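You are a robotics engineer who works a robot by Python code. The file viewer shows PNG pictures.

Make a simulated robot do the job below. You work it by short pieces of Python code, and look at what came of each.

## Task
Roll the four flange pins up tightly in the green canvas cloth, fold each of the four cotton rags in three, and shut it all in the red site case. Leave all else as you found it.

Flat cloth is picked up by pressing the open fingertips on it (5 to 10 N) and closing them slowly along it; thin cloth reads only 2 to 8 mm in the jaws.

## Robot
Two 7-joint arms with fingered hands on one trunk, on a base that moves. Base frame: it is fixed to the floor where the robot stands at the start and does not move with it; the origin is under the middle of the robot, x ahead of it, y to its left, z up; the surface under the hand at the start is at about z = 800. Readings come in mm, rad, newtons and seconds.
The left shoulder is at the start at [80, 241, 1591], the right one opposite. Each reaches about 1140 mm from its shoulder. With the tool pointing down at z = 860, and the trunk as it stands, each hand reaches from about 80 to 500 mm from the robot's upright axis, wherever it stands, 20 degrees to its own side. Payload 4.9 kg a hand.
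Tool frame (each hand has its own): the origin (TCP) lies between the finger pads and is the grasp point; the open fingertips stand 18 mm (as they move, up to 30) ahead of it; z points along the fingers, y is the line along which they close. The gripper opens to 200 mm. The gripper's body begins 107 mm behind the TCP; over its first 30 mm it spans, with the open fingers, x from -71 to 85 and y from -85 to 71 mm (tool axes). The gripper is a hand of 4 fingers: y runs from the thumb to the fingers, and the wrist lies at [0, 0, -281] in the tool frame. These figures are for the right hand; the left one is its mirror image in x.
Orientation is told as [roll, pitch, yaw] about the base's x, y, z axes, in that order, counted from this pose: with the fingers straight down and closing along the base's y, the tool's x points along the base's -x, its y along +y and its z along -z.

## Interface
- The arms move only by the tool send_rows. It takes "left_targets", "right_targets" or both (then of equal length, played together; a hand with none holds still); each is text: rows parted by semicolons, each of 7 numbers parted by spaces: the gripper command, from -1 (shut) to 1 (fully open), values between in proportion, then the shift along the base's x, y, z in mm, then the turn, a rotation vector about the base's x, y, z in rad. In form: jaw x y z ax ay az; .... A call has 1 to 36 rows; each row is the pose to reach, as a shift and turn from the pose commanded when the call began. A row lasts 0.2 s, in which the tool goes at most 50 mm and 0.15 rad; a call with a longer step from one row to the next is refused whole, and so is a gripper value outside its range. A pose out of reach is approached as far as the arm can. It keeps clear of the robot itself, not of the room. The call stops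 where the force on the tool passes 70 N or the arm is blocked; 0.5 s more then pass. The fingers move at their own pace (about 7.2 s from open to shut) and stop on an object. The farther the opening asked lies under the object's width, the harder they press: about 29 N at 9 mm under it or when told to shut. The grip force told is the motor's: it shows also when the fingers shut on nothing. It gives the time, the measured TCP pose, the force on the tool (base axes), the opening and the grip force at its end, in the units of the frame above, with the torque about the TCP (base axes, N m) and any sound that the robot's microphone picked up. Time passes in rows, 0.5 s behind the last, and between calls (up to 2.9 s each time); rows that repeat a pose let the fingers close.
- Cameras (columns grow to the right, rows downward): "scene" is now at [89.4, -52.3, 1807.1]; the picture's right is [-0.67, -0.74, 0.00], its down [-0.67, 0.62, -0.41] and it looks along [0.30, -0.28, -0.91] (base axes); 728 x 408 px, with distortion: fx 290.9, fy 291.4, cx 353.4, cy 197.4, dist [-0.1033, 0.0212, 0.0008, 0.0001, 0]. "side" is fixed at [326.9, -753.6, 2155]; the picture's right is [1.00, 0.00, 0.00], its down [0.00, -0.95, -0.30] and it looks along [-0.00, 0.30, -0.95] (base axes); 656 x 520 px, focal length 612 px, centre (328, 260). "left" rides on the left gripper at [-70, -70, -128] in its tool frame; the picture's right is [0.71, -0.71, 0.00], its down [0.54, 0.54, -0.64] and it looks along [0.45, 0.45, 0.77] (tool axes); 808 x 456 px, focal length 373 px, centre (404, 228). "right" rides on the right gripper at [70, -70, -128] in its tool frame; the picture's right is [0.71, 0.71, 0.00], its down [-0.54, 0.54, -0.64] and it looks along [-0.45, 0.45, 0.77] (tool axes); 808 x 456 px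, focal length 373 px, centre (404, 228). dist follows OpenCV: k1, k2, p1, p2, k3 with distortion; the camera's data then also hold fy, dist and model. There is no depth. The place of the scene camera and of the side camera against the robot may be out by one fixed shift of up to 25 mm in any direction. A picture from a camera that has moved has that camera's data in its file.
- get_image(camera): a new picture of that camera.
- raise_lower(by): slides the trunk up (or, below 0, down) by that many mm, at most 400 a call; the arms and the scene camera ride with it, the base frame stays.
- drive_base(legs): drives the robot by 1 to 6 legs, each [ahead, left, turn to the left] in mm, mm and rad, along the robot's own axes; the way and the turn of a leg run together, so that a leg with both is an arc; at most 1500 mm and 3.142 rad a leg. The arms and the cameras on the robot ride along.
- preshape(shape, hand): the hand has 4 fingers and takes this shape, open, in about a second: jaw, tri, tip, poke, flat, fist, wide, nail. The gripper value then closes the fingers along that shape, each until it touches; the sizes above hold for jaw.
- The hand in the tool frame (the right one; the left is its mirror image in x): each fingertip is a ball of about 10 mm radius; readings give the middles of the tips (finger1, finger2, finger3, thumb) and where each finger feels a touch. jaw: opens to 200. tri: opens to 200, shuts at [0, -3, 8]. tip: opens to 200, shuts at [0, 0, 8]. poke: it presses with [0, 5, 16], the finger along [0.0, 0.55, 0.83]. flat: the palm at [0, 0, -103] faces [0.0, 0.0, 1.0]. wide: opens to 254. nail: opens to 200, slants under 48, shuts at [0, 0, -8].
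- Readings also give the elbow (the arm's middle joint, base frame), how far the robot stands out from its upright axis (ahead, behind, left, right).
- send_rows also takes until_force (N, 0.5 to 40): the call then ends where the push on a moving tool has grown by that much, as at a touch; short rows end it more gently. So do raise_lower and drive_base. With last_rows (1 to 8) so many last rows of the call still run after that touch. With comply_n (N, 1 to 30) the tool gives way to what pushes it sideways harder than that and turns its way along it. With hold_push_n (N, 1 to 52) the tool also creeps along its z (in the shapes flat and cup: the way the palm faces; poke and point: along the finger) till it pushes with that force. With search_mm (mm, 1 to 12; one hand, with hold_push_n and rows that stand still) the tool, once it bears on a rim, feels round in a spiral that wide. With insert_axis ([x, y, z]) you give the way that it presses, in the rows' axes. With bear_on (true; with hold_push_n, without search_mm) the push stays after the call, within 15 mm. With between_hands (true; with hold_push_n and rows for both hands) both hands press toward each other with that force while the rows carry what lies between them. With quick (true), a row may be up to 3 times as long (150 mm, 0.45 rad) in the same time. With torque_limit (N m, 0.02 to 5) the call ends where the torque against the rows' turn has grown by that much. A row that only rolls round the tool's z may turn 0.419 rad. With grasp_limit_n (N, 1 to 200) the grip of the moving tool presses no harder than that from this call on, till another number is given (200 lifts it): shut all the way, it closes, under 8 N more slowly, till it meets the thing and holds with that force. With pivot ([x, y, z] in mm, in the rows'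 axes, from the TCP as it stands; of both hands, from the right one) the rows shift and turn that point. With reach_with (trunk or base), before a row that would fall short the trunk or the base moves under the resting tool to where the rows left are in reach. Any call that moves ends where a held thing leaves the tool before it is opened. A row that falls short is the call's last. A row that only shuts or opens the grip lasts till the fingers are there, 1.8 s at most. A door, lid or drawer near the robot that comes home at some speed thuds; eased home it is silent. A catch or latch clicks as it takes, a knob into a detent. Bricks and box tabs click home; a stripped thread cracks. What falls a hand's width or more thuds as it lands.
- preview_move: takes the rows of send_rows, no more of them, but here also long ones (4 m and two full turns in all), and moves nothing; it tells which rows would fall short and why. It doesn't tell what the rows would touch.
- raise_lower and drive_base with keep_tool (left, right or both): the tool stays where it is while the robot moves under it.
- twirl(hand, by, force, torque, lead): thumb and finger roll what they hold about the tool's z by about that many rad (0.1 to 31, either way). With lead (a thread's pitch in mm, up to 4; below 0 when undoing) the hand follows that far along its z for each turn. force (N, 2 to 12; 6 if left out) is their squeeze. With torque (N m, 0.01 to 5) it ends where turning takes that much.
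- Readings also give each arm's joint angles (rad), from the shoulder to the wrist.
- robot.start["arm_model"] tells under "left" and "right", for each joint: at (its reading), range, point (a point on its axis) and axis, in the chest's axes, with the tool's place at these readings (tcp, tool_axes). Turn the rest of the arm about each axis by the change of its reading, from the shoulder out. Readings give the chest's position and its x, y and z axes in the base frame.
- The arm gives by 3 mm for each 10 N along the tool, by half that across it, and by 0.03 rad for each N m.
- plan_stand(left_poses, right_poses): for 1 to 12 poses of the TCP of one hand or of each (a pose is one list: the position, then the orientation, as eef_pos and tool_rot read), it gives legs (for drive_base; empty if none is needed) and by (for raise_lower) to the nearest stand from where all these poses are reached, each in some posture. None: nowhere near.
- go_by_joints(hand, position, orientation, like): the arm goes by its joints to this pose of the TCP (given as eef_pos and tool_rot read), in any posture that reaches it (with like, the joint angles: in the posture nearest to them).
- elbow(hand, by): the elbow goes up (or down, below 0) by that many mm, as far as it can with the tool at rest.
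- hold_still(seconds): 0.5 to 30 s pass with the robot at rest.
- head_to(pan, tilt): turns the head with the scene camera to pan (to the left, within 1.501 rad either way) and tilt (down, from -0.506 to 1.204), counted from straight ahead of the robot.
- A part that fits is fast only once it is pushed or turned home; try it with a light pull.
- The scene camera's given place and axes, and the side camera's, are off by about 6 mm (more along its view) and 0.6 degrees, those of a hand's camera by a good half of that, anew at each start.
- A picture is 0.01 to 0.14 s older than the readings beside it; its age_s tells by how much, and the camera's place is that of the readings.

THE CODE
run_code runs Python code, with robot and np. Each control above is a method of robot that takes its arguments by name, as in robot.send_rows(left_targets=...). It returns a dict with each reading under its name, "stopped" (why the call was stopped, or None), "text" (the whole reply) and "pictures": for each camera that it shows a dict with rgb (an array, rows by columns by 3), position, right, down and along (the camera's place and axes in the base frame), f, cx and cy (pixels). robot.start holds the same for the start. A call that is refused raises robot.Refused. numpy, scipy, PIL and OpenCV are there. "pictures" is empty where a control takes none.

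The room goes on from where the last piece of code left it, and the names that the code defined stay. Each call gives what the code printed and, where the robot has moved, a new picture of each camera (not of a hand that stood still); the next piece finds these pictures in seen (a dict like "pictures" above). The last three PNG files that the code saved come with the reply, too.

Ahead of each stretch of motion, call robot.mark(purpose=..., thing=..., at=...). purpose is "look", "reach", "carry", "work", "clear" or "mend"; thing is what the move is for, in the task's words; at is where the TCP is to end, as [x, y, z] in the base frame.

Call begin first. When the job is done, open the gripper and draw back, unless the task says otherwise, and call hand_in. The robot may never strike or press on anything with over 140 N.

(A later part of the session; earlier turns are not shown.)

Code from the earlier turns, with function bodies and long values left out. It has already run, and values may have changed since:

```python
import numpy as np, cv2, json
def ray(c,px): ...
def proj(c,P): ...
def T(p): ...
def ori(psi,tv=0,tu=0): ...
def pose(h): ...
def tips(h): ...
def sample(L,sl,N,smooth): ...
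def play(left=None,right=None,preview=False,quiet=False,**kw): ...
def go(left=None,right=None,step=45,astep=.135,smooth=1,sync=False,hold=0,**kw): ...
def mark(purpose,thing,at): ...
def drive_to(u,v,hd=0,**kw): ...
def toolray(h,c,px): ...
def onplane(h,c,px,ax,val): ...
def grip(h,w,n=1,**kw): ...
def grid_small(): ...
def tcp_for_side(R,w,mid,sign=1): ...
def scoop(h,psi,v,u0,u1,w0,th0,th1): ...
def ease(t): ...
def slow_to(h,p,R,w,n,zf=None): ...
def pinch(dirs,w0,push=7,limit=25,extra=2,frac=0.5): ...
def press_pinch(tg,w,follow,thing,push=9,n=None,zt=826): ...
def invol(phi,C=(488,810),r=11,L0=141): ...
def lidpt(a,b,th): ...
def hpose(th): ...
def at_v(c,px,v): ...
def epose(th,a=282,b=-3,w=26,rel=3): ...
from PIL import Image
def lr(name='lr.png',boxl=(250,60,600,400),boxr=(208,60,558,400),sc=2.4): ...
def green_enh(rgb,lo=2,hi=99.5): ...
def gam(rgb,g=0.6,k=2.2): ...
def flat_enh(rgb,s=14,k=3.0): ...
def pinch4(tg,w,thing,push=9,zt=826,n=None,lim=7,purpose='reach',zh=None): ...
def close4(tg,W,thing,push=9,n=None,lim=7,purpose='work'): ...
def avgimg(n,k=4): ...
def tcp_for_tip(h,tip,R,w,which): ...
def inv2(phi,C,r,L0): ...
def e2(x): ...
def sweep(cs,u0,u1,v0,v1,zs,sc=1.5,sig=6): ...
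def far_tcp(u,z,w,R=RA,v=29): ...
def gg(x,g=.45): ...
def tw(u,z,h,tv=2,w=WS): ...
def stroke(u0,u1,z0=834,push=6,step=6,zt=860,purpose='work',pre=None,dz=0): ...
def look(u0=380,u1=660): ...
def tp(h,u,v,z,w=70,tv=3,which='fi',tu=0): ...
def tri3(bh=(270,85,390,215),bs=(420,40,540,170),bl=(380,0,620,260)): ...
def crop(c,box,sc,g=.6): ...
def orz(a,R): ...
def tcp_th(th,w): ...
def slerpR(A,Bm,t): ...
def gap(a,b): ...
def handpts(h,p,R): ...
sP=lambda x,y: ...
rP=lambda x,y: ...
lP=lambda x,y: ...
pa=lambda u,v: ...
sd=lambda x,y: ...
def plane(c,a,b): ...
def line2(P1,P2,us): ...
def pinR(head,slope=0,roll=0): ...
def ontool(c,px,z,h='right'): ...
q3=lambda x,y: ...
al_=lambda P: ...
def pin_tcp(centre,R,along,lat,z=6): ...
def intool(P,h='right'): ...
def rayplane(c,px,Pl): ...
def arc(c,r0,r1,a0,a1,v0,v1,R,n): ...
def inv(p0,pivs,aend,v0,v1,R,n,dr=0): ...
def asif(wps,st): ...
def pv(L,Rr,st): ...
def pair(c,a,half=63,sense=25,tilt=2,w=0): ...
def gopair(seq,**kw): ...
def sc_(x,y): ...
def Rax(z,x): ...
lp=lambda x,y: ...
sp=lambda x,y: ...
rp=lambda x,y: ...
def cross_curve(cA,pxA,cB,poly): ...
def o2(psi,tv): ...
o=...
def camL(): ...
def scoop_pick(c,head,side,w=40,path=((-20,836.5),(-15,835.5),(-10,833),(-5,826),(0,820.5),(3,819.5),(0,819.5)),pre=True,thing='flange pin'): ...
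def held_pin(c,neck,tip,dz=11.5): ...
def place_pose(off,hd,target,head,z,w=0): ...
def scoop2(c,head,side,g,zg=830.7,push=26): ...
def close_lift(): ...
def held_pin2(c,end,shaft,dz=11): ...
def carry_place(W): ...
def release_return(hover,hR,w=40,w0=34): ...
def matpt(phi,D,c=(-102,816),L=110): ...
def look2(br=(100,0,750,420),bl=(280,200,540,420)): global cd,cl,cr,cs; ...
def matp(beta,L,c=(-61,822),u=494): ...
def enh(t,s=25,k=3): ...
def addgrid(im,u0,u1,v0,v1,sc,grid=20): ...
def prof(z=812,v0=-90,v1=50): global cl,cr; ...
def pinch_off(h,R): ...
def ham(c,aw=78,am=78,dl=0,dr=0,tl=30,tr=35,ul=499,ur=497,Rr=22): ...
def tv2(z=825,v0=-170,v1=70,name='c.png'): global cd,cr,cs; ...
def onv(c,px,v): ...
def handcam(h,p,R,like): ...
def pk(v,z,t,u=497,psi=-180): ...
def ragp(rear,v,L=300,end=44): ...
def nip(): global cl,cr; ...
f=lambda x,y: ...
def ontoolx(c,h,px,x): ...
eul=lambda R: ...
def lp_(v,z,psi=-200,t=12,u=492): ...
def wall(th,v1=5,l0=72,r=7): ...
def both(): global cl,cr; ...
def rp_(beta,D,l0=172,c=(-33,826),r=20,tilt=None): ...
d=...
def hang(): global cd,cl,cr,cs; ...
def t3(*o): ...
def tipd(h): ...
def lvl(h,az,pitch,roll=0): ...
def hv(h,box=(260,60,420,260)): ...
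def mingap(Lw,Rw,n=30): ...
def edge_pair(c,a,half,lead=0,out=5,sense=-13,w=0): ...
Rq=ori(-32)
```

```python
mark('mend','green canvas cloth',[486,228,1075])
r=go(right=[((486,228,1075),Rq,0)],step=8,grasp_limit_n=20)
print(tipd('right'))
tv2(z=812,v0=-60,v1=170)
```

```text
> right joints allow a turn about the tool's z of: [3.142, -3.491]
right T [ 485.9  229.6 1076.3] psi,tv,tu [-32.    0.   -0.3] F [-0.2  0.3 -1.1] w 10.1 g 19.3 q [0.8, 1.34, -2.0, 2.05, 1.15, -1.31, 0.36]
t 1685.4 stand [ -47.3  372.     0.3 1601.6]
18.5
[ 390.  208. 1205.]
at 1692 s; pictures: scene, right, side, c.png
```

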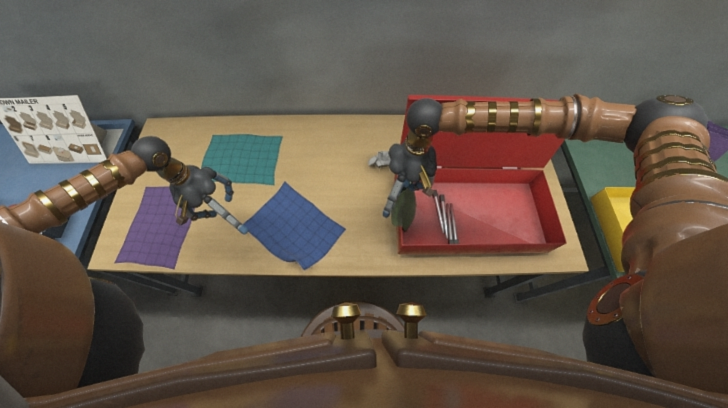

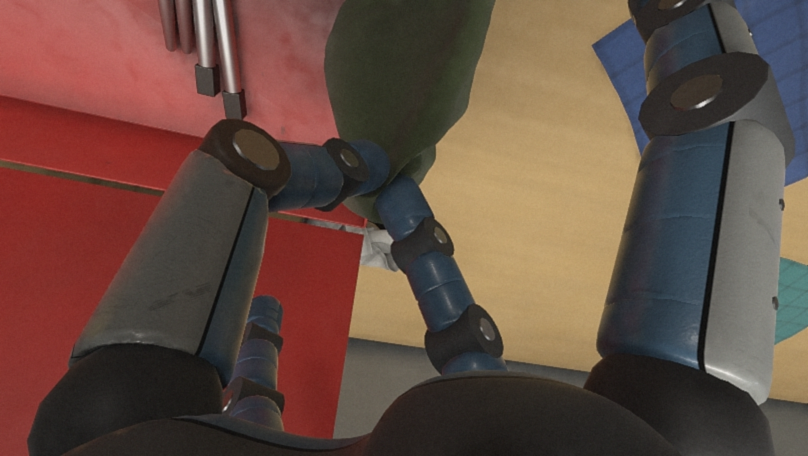

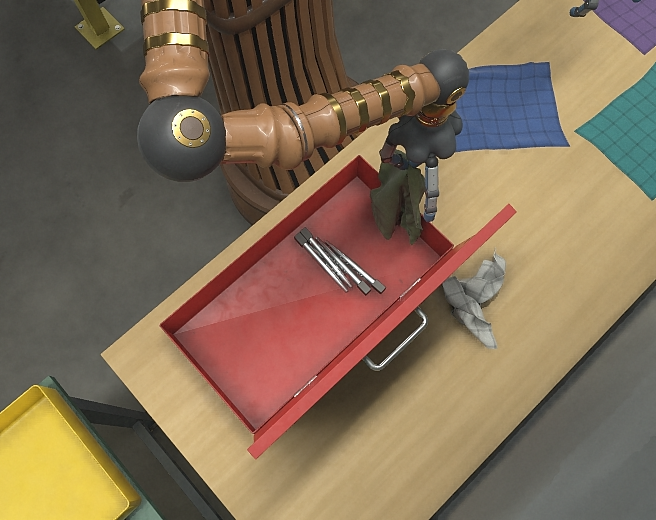

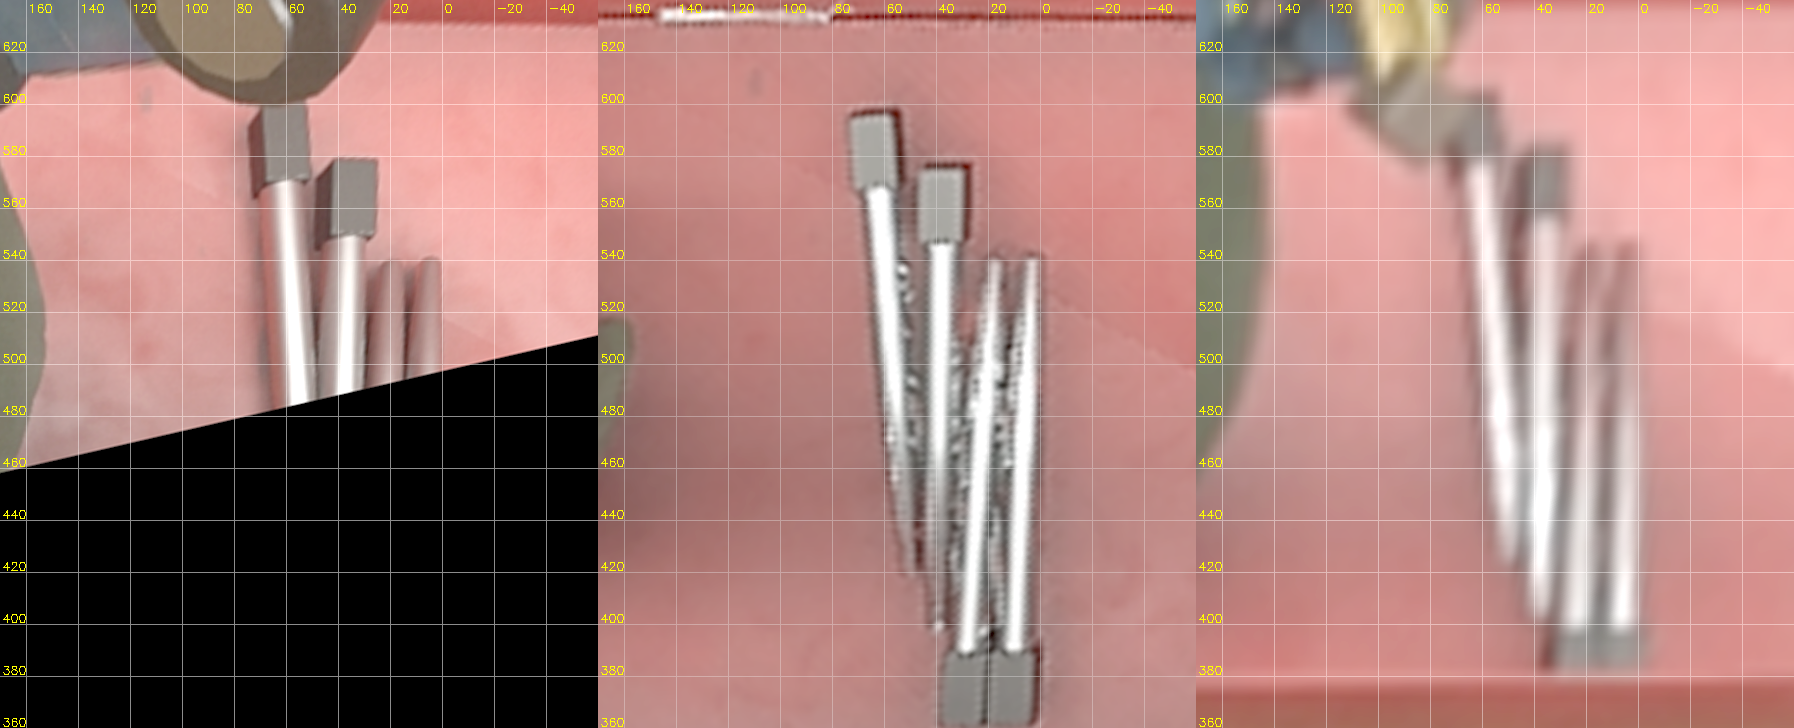

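```python
mark('mend','green canvas cloth',[400,400,1290])
r=go(right=[((475,250,1170),Rq,0),((440,320,1250),ori(-50),0),((400,400,1290),ori(-70),0)],step=22,grasp_limit_n=20,hold=3)
print(tipd('right'))
hang()
```

```text
> left_mean force: [0.49, -0.43, -0.39]
  > right_mean force: [0.57, -0.23, -0.89]
  > right joints allow a turn about the tool's z of: [1.571, -4.363]
right T [ 400.6  399.7 1290. ] psi,tv,tu [-70.2   0.    0.1] F [ 1.1  0.6 -0.9] w 9.4 g 20.5 q [0.43, 1.48, -1.59, 2.24, 1.48, -1.61, 1.48]
t 1697.9 stand [ -47.3  372.     0.3 1599.2]
18.8
at 1700 s; pictures: scene, right, side
```

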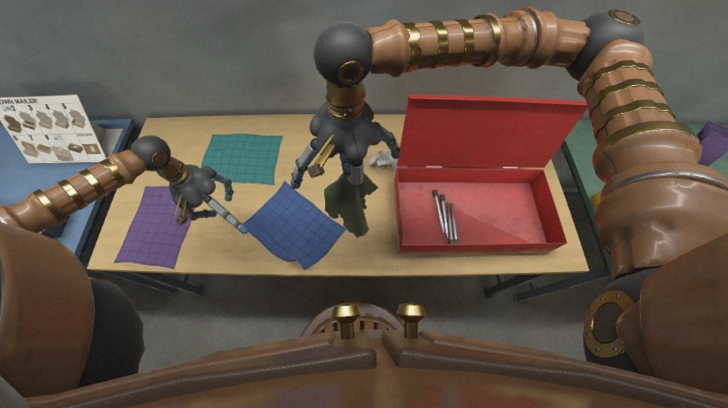

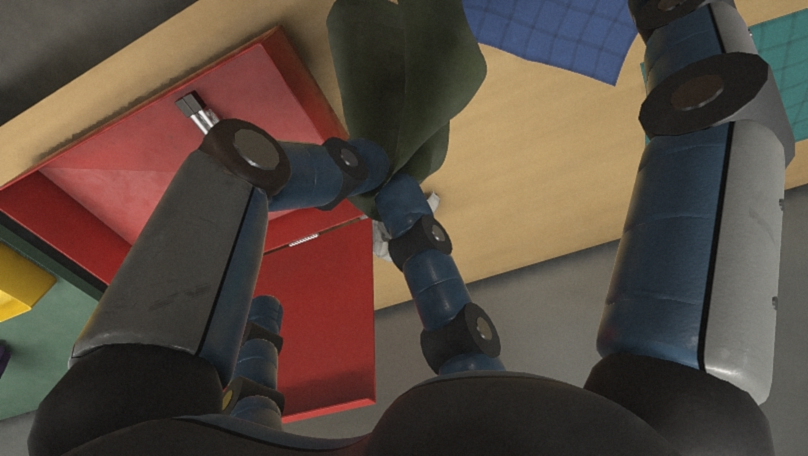

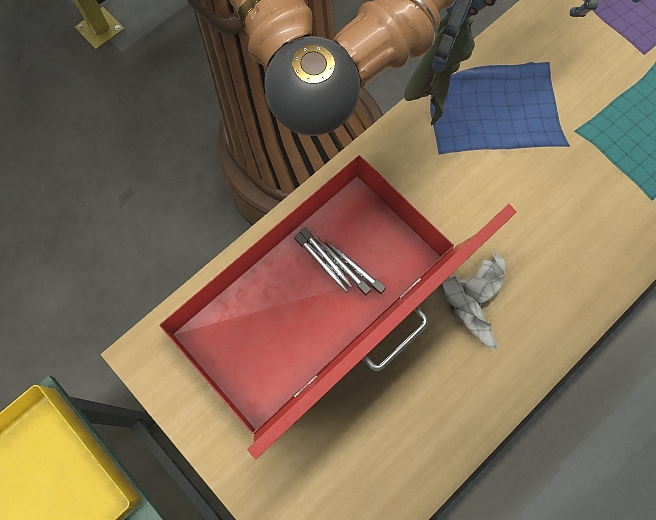

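```python
cs=avgimg('scene',6);cd=avgimg('side',6);cl=camL();cr=avgimg('right',4)
Image.fromarray(np.hstack([crop(cd,(380,0,520,150),6,.5),crop(cs,(290,110,420,260),6,.5)])).save('b.png')
Image.fromarray(cv2.resize(gg(cl['rgb'],.6),None,fx=2,fy=2,interpolation=cv2.INTER_CUBIC)).save('a.png')
print(T(cl['position']),T(cl['along']))
```

```text
[ 331.1  813.3 1157.4] [ 0.6 -0.1 -0.8]
at 1711 s; pictures: b.png, a.png
```

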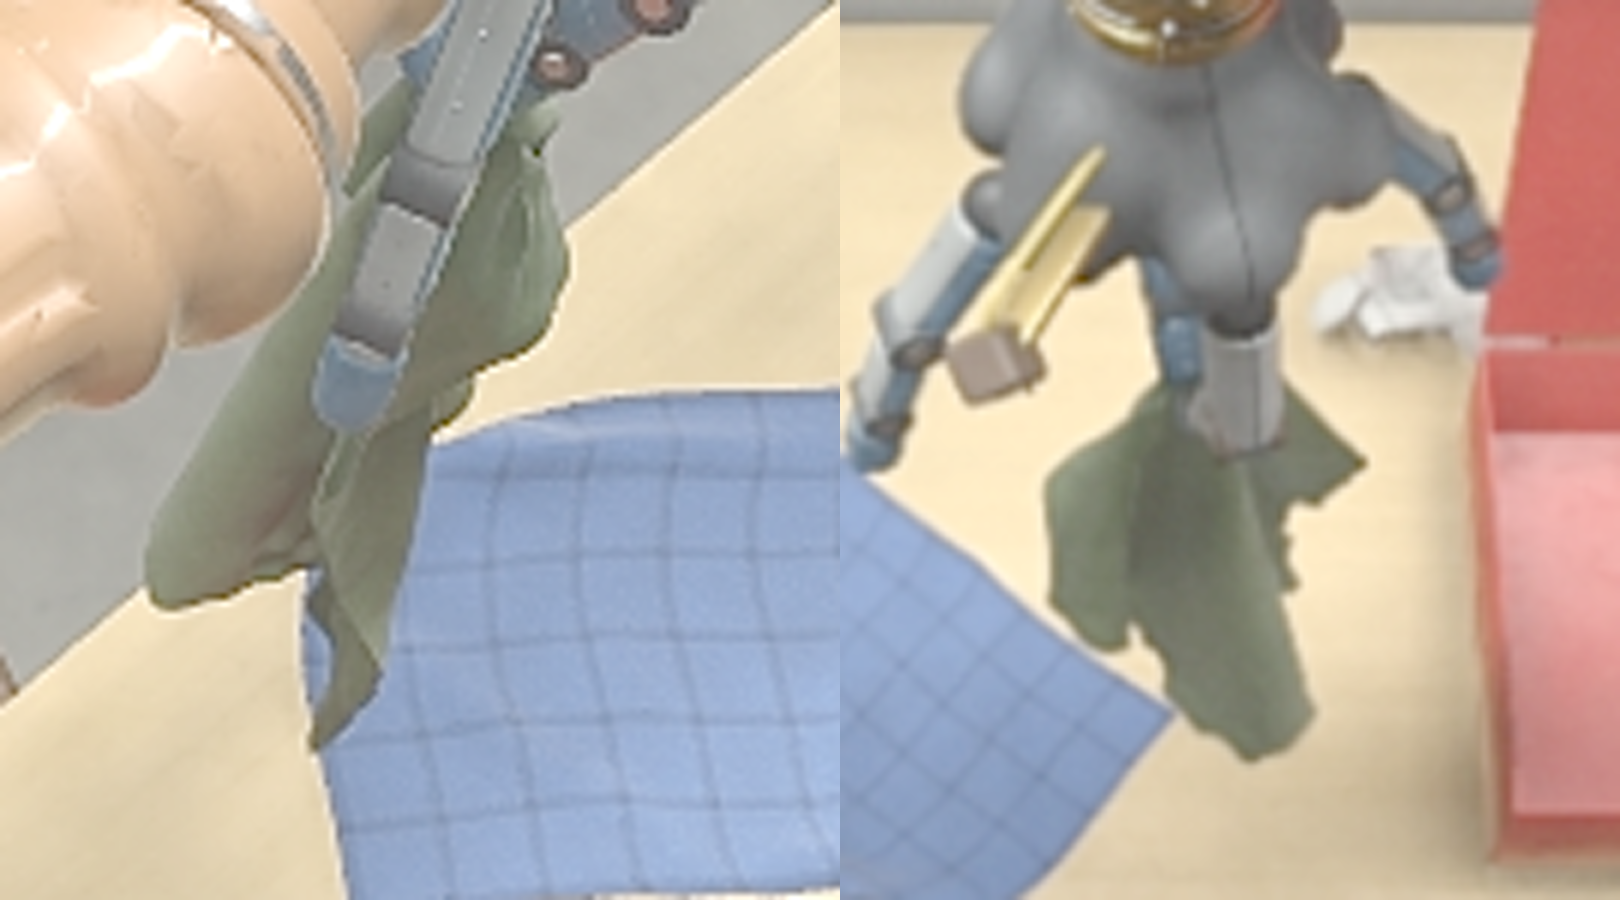

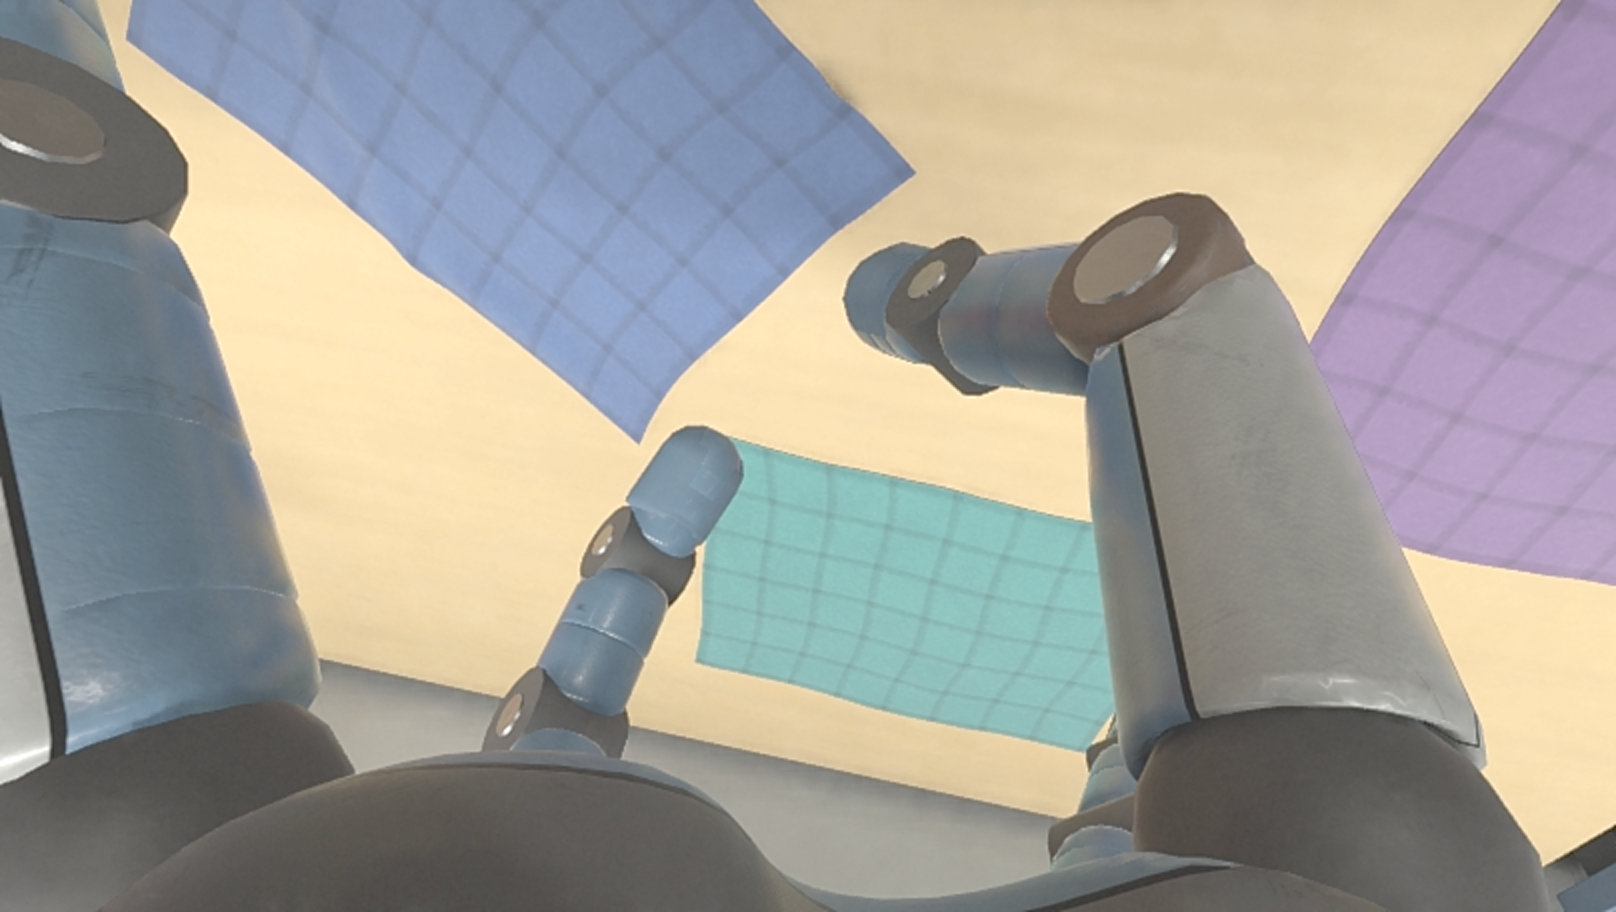

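```python
Lw=[((400,700,1090),slerpR(pose('left')[1],lvl('left',5,5),.55),42),((400,545,1130),lvl('left',5,5),42)]
go(left=Lw,preview=True)
```

```text
every row is in reach
left fingertips at the last pose, as now bent (base frame): [[670.0, 80.0, 1275.0], [689.0, 55.0, 1129.0], [689.0, 101.0, 986.0], [643.0, 96.0, 1129.0]]
at 1715 s; pictures: scene, side
```

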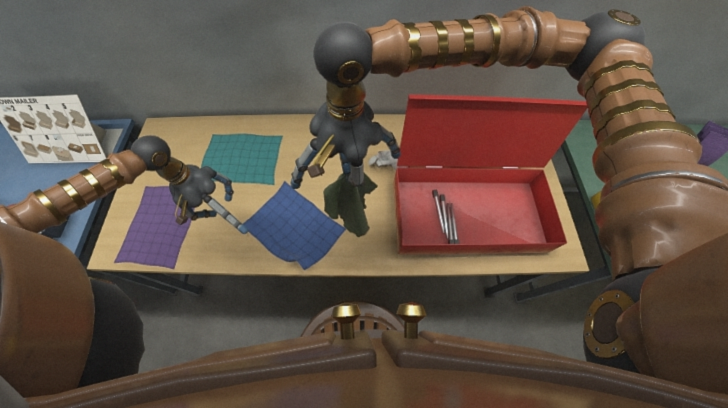

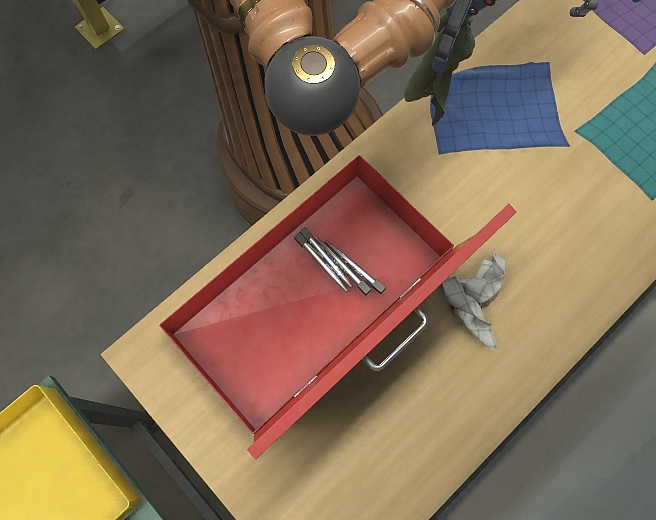

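```python
Lw=[((400,700,1075),slerpR(pose('left')[1],lvl('left',5,5),.55),42),((400,550,1095),lvl('left',5,5),42)]
mark('reach','green canvas cloth',[400,550,1095])
r=go(left=Lw,step=35)
cs=avgimg('scene',3);cd=avgimg('side',3);cl=camL()
Image.fromarray(cv2.resize(gg(cl['rgb'],.55),None,fx=2,fy=2,interpolation=cv2.INTER_CUBIC)).save('a.png')
```

```text
> left joints allow a turn about the tool's z of: [2.793, -3.665]
left T [ 399.9  549.2 1095.7] psi,tv,tu [-89.6  -5.  -84.8] F [-1.5 -2.5  1.3] w 42.4 g 0.0 q [1.76, 0.84, -2.17, 1.72, 2.32, -1.13, -0.32]
t 1718.5 stand [ -47.3  372.     0.3 1600.8]
at 1723 s; pictures: scene, left, side, a.png
```

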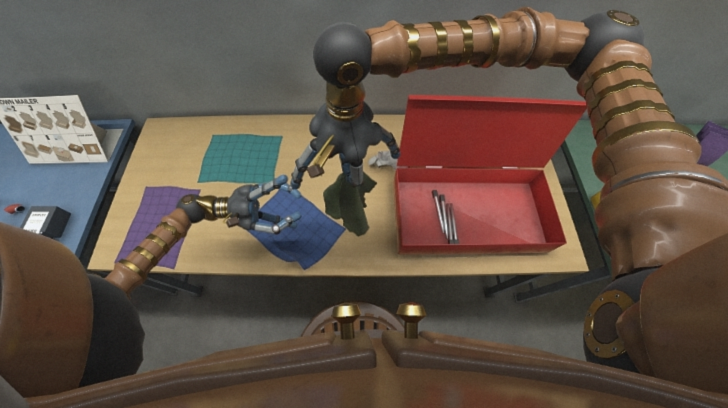

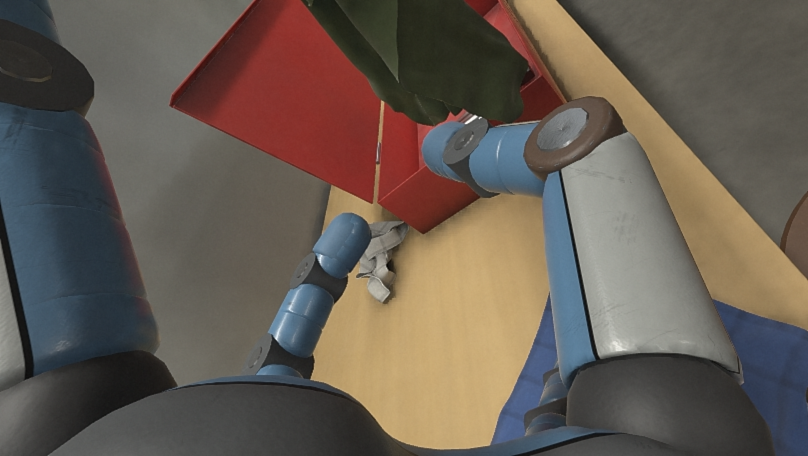

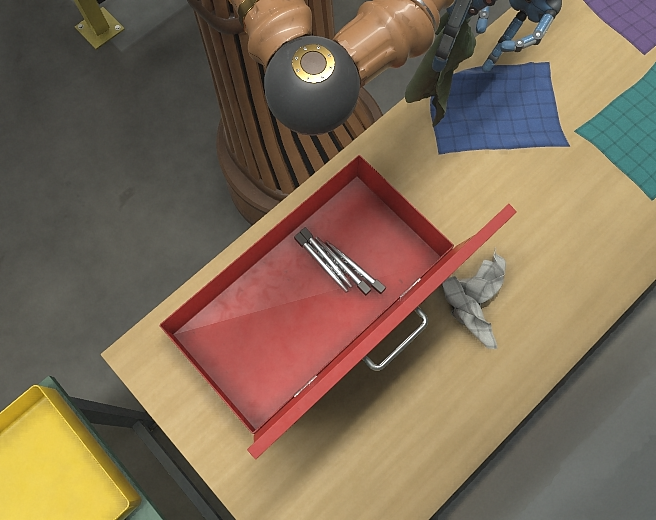

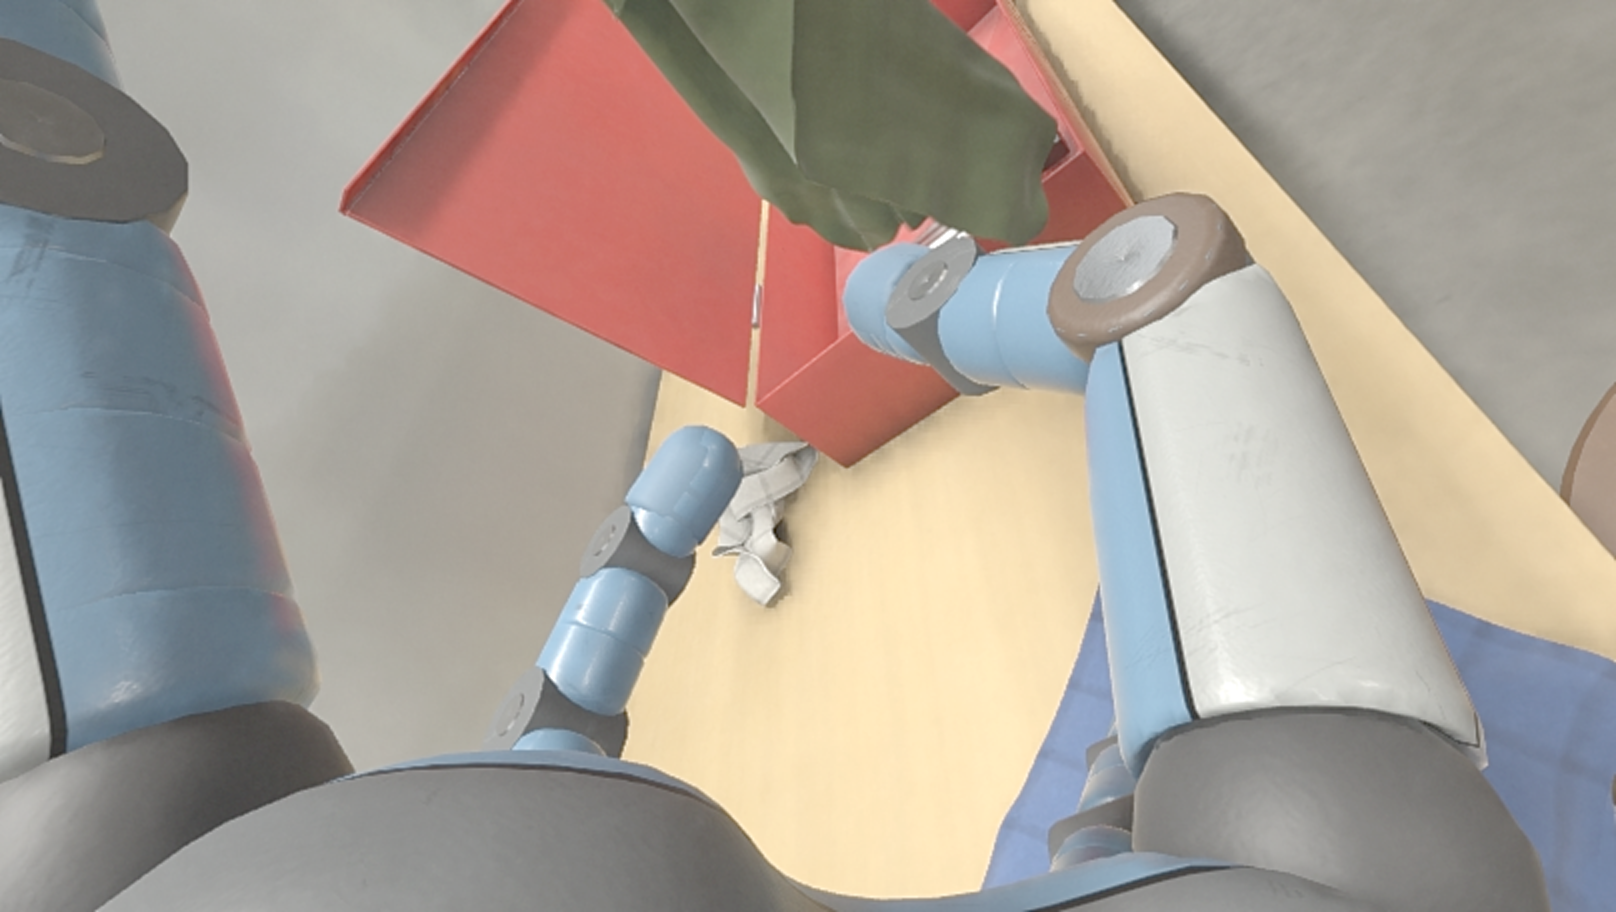

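```python
cs=avgimg('scene',6);cd=avgimg('side',6);cr=avgimg('right',4)
Image.fromarray(np.hstack([crop(cl,(290,0,550,150),4,.42),crop(cs,(315,165,385,245),7.5,.42)])).save('a.png')
Image.fromarray(np.hstack([crop(cd,(395,0,485,135),7,.42),crop(cr,(310,0,500,236),945/236,.42)[:945]])).save('b.png')
t3((cl,(398,80)),(cs,(335,217.5)))
t3((cl,(510,120)),(cs,(359,236)))
t3((cl,(435,123)),(cd,(432.5,124.5)))
t3((cl,(510,120)),(cd,(407,100)))
```

```text
[ 379.  435. 1092.] [14.2, 14.2]
[363. 364. 971.] [8.2, 8.2]
[ 431.  347. 1009.] [4.7, 4.7]
[358. 369. 981.] [11.6, 11.6]
at 1733 s; pictures: a.png, b.png
```

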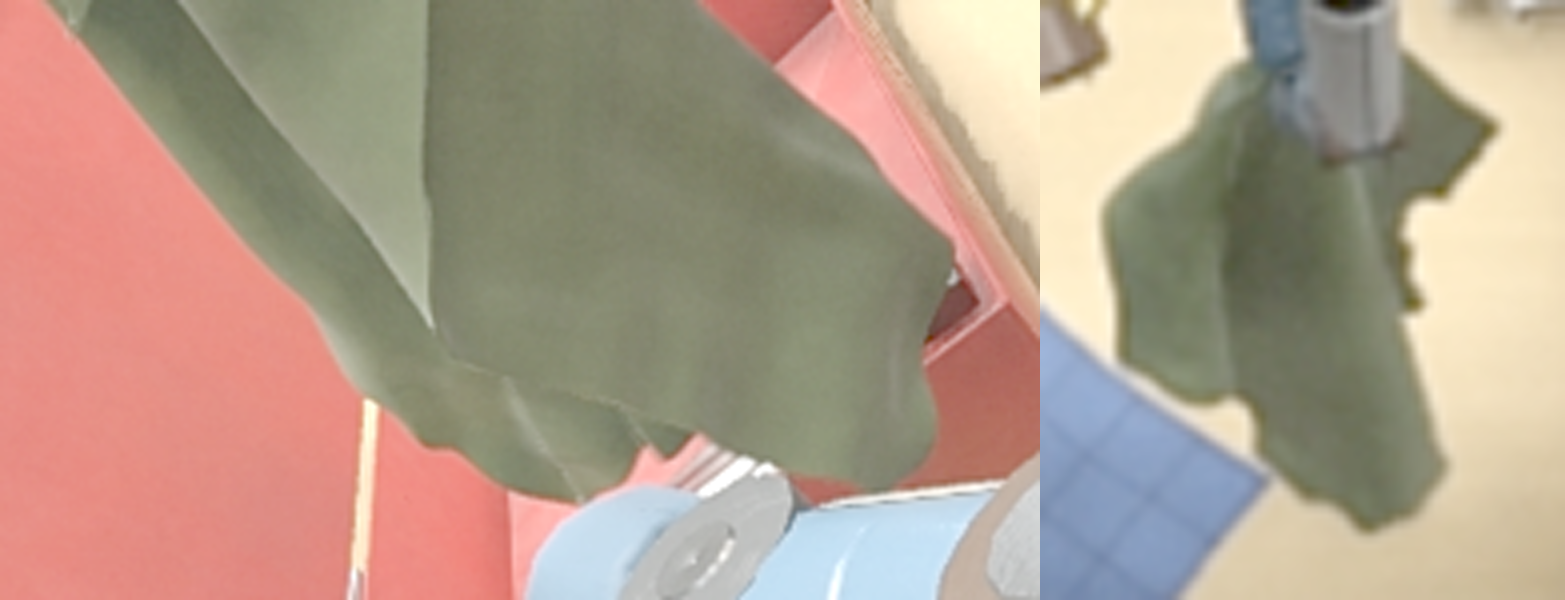

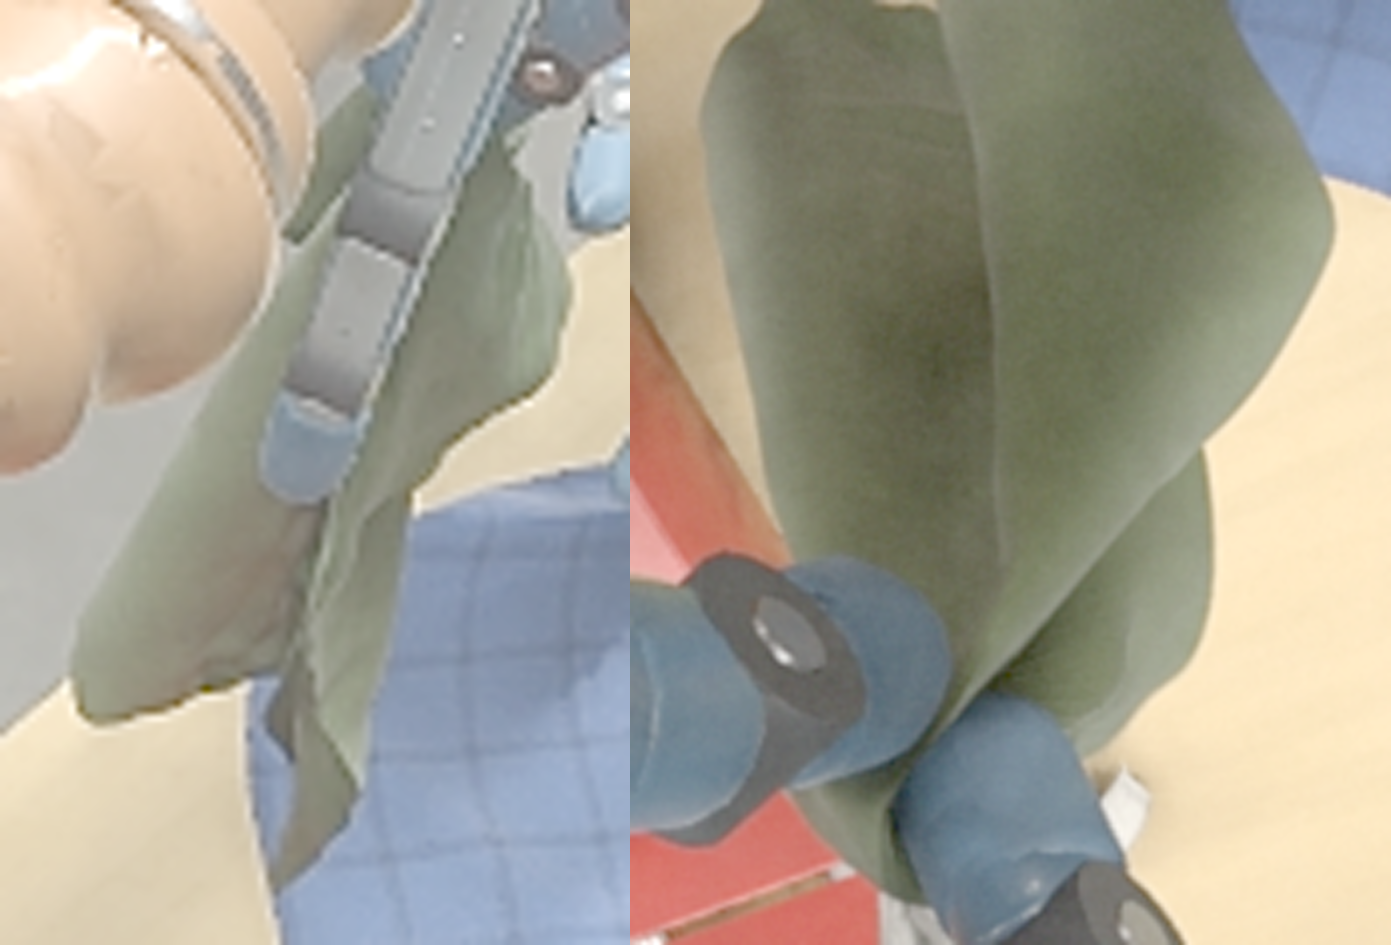

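```python
p=t3((cl,(398.5,82)),(cs,(340.3,218)))
o,d=ray(cl,(398.5,82))
im1=crop(cs,(315,165,385,245),10,.42);im2=crop(cd,(395,0,495,135),800/135,.42)[:800]
for s in range(200,400,20):
    P=o+d*s;a=proj(cs,P[None])[0];b=proj(cd,P[None])[0]
    cv2.circle(im1,(int((a[0]-315+.5)*10),int((a[1]-165+.5)*10)),3,(255,0,0),-1);cv2.putText(im1,str(s),(int((a[0]-315)*10),int((a[1]-165)*10)),0,.4,(255,0,0))
    k=800/135;cv2.circle(im2,(int((b[0]-395+.5)*k),int((b[1]+.5)*k)),3,(255,0,0),-1);cv2.putText(im2,str(s),(int((b[0]-395)*k),int((b[1])*k)),0,.4,(255,0,0))
    print(s,T(P).round())
Image.fromarray(np.hstack([im1,im2])).save('a.png')
```

```text
[ 383.  421. 1085.] [16.0, 16.0]
Traceback (most recent call last):
  File "code401", line 2, in <module>
    o,d=ray(cl,(398.5,82))
    ^^^
ValueError: too many values to unpack (expected 2)
at 1733 s; pictures: none, as the robot has not moved
```

```python
def rayplot(c,px,others,ss,name='a.png',H=800):
    o=np.array(c['position']);d=ray(c,px);d=np.array(d).ravel()[:3];d=d/np.linalg.norm(d);ims=[]
    for c2,box in others:
        k=H/(box[3]-box[1]);im=crop(c2,box,k,.42)[:H].copy()
        for s in ss:
            a=proj(c2,(o+d*s)[None])[0];q=(int((a[0]-box[0]+.5)*k),int((a[1]-box[1]+.5)*k))
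            cv2.circle(im,q,3,(255,0,0),-1);cv2.putText(im,str(s),(q[0]+4,q[1]),0,.45,(255,0,0))
        ims.append(np.pad(im,((0,H-im.shape[0]),(0,0),(0,0))))
    print({s:T(o+d*s).round().tolist() for s in ss})
    Image.fromarray(np.hstack(ims)).save(name)
rayplot(cl,(398.5,82),[(cs,(315,165,385,245)),(cd,(395,0,495,135)),(cr,(380,0,540,230))],range(200,380,20))
```

```text
{200: [378.0, 483.0, 1113.0], 220: [384.0, 465.0, 1106.0], 240: [389.0, 447.0, 1100.0], 260: [395.0, 429.0, 1093.0], 280: [401.0, 411.0, 1087.0], 300: [407.0, 393.0, 1080.0], 320: [413.0, 375.0, 1074.0], 340: [419.0, 357.0, 1068.0], 360: [425.0, 339.0, 1061.0]}
at 1733 s; pictures: a.png
```

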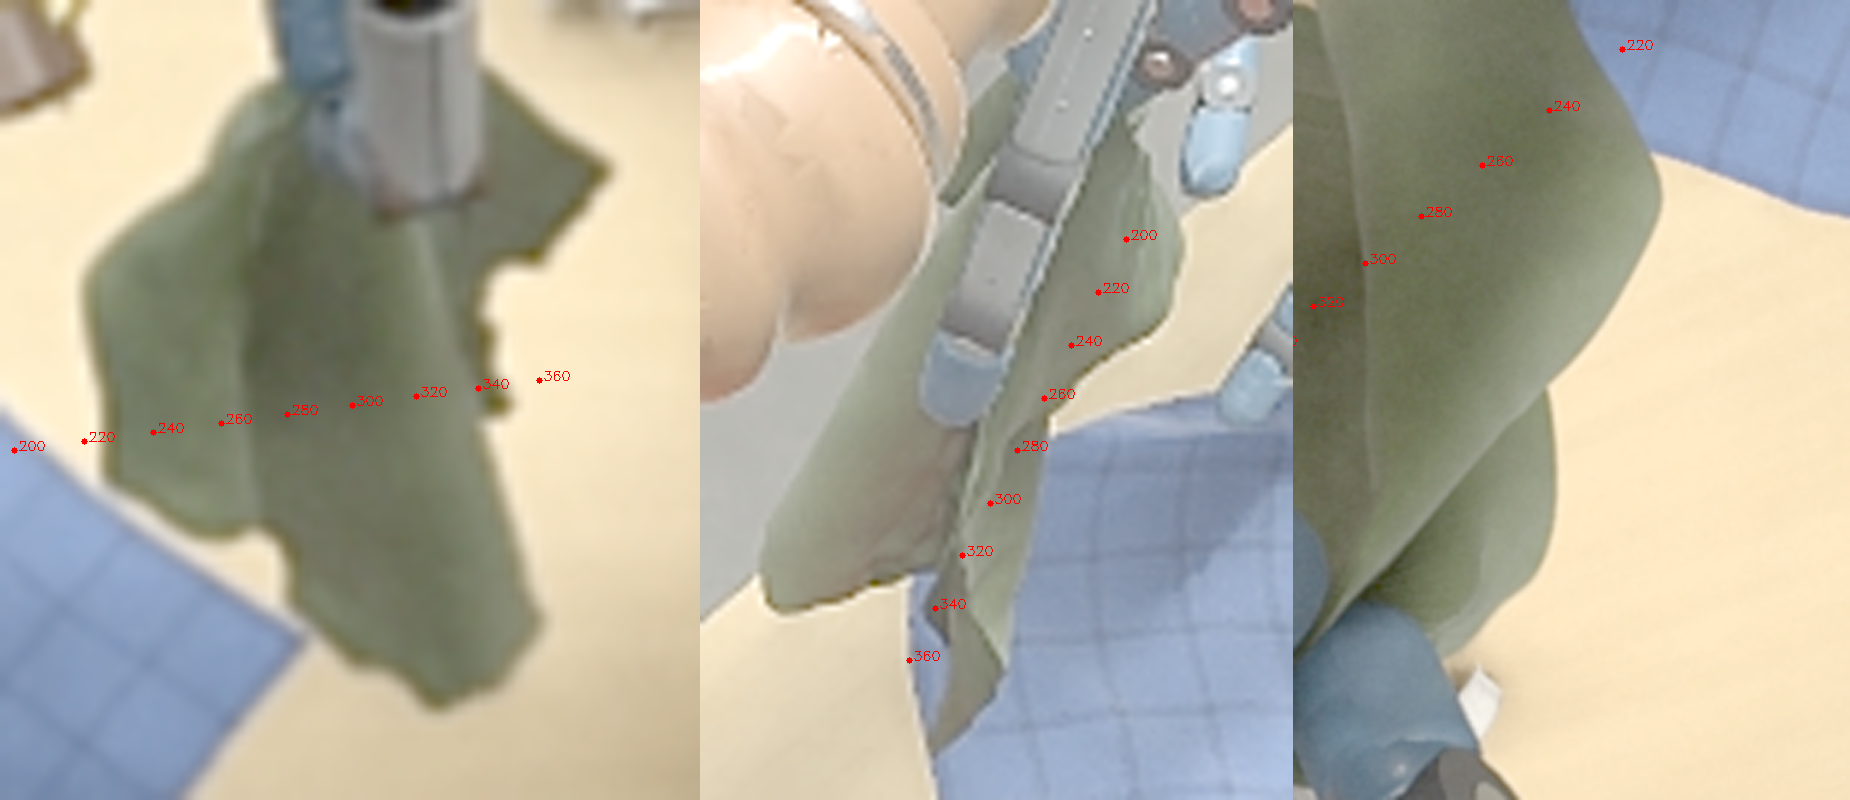

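```python
t3((cs,(326,213)),(cd,(473.5,55)));t3((cs,(324,193)),(cd,(477,40)));t3((cr,(486,56)),(cs,(324,193)))
cl0=cl
RL=lvl('left',5,3,0)
print(mingap([((388,505,1122),RL,42),((386,440,1125),RL,42)],[((400,400,1290),ori(-70),0)]*2))
for ro in (-20,20):
    R_=lvl('left',5,3,ro);print(ro,T(R_[:,0]).round(2),mingap([((388,505,1122),R_,42),((386,440,1125),R_,42)],[((400,400,1290),ori(-70),0)]*2))
```

```text
[ 394.  472. 1082.] [17.0, 17.0]
[ 407.  462. 1157.] [3.8, 3.8]
[ 389.  457. 1186.] [1.5, 1.5]
[(67, 237), (65, 234), (61, 231), (58, 227), (54, 223), (51, 219), (47, 215), (44, 211), (41, 208), (38, 204), (36, 200), (33, 196), (31, 193), (30, 190), (29, 187), (28, 185), (28, 183), (27, 181), (26, 178), (26, 176), (25, 175), (25, 173), (25, 171), (26, 169), (28, 168), (30, 166), (32, 165), (35, 164), (38, 163), (38, 162)]
-20 [-0.3  0.  -0.9] [(68, 238), (67, 235), (67, 232), (66, 229), (66, 226), (66, 223), (67, 220), (67, 217), (68, 214), (69, 211), (70, 208), (71, 205), (72, 202), (74, 200), (75, 197), (77, 194), (78, 191), (78, 188), (78, 185), (77, 182), (76, 179), (75, 177), (74, 174), (74, 172), (74, 170), (74, 168), (73, 166), (70, 164), (67, 163), (66, 162)]
20 [ 0.3  0.1 -0.9] [(67, 238), (63, 235), (59, 232), (55, 229), (50, 226), (46, 223), (42, 220), (39, 217), (36, 214), (33, 211), (31, 208), (29, 205), (29, 202), (29, 199), (29, 197), (31, 194), (33, 191), (33, 188), (33, 185), (33, 182), (34, 179), (34, 177), (34, 174), (35, 172), (36, 170), (38, 168), (41, 166), (45, 164), (47, 163), (48, 162)]
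at 1733 s; pictures: none, as the robot has not moved
```

```python
RL=lvl('left',5,3,-20)
mark('reach','green canvas cloth',[390,505,1122])
r=go(left=[((390,505,1122),RL,46)],step=15)
cs=avgimg('scene',4);cd=avgimg('side',4);cl=camL()
Image.fromarray(cv2.resize(gg(cl['rgb'],.5),None,fx=2,fy=2,interpolation=cv2.INTER_CUBIC)).save('b.png')
rayplot(cl0,(398.5,82),[(cl,(280,0,600,260)),(cs,(290,160,385,245))],range(180,320,10))
```

```text
> left joints allow a turn about the tool's z of: [3.142, -3.316]
left T [ 389.8  505.4 1121.7] psi,tv,tu [-69.6  -4.8 -87. ] F [-0.8 -3.9  0.2] w 46.2 g 0.0 q [1.71, 0.88, -2.24, 1.82, 2.4, -1.01, 0.01]
t 1735.3 stand [ -47.3  372.     0.3 1600.9]
{180: [372.0, 501.0, 1119.0], 190: [375.0, 492.0, 1116.0], 200: [378.0, 483.0, 1113.0], 210: [381.0, 474.0, 1109.0], 220: [384.0, 465.0, 1106.0], 230: [387.0, 456.0, 1103.0], 240: [389.0, 447.0, 1100.0], 250: [392.0, 438.0, 1096.0], 260: [395.0, 429.0, 1093.0], 270: [398.0, 420.0, 1090.0], 280: [401.0, 411.0, 1087.0], 290: [404.0, 402.0, 1084.0], 300: [407.0, 393.0, 1080.0], 310: [410.0, 384.0, 1077.0]}
at 1741 s; pictures: scene, left, side, b.png, a.png
```

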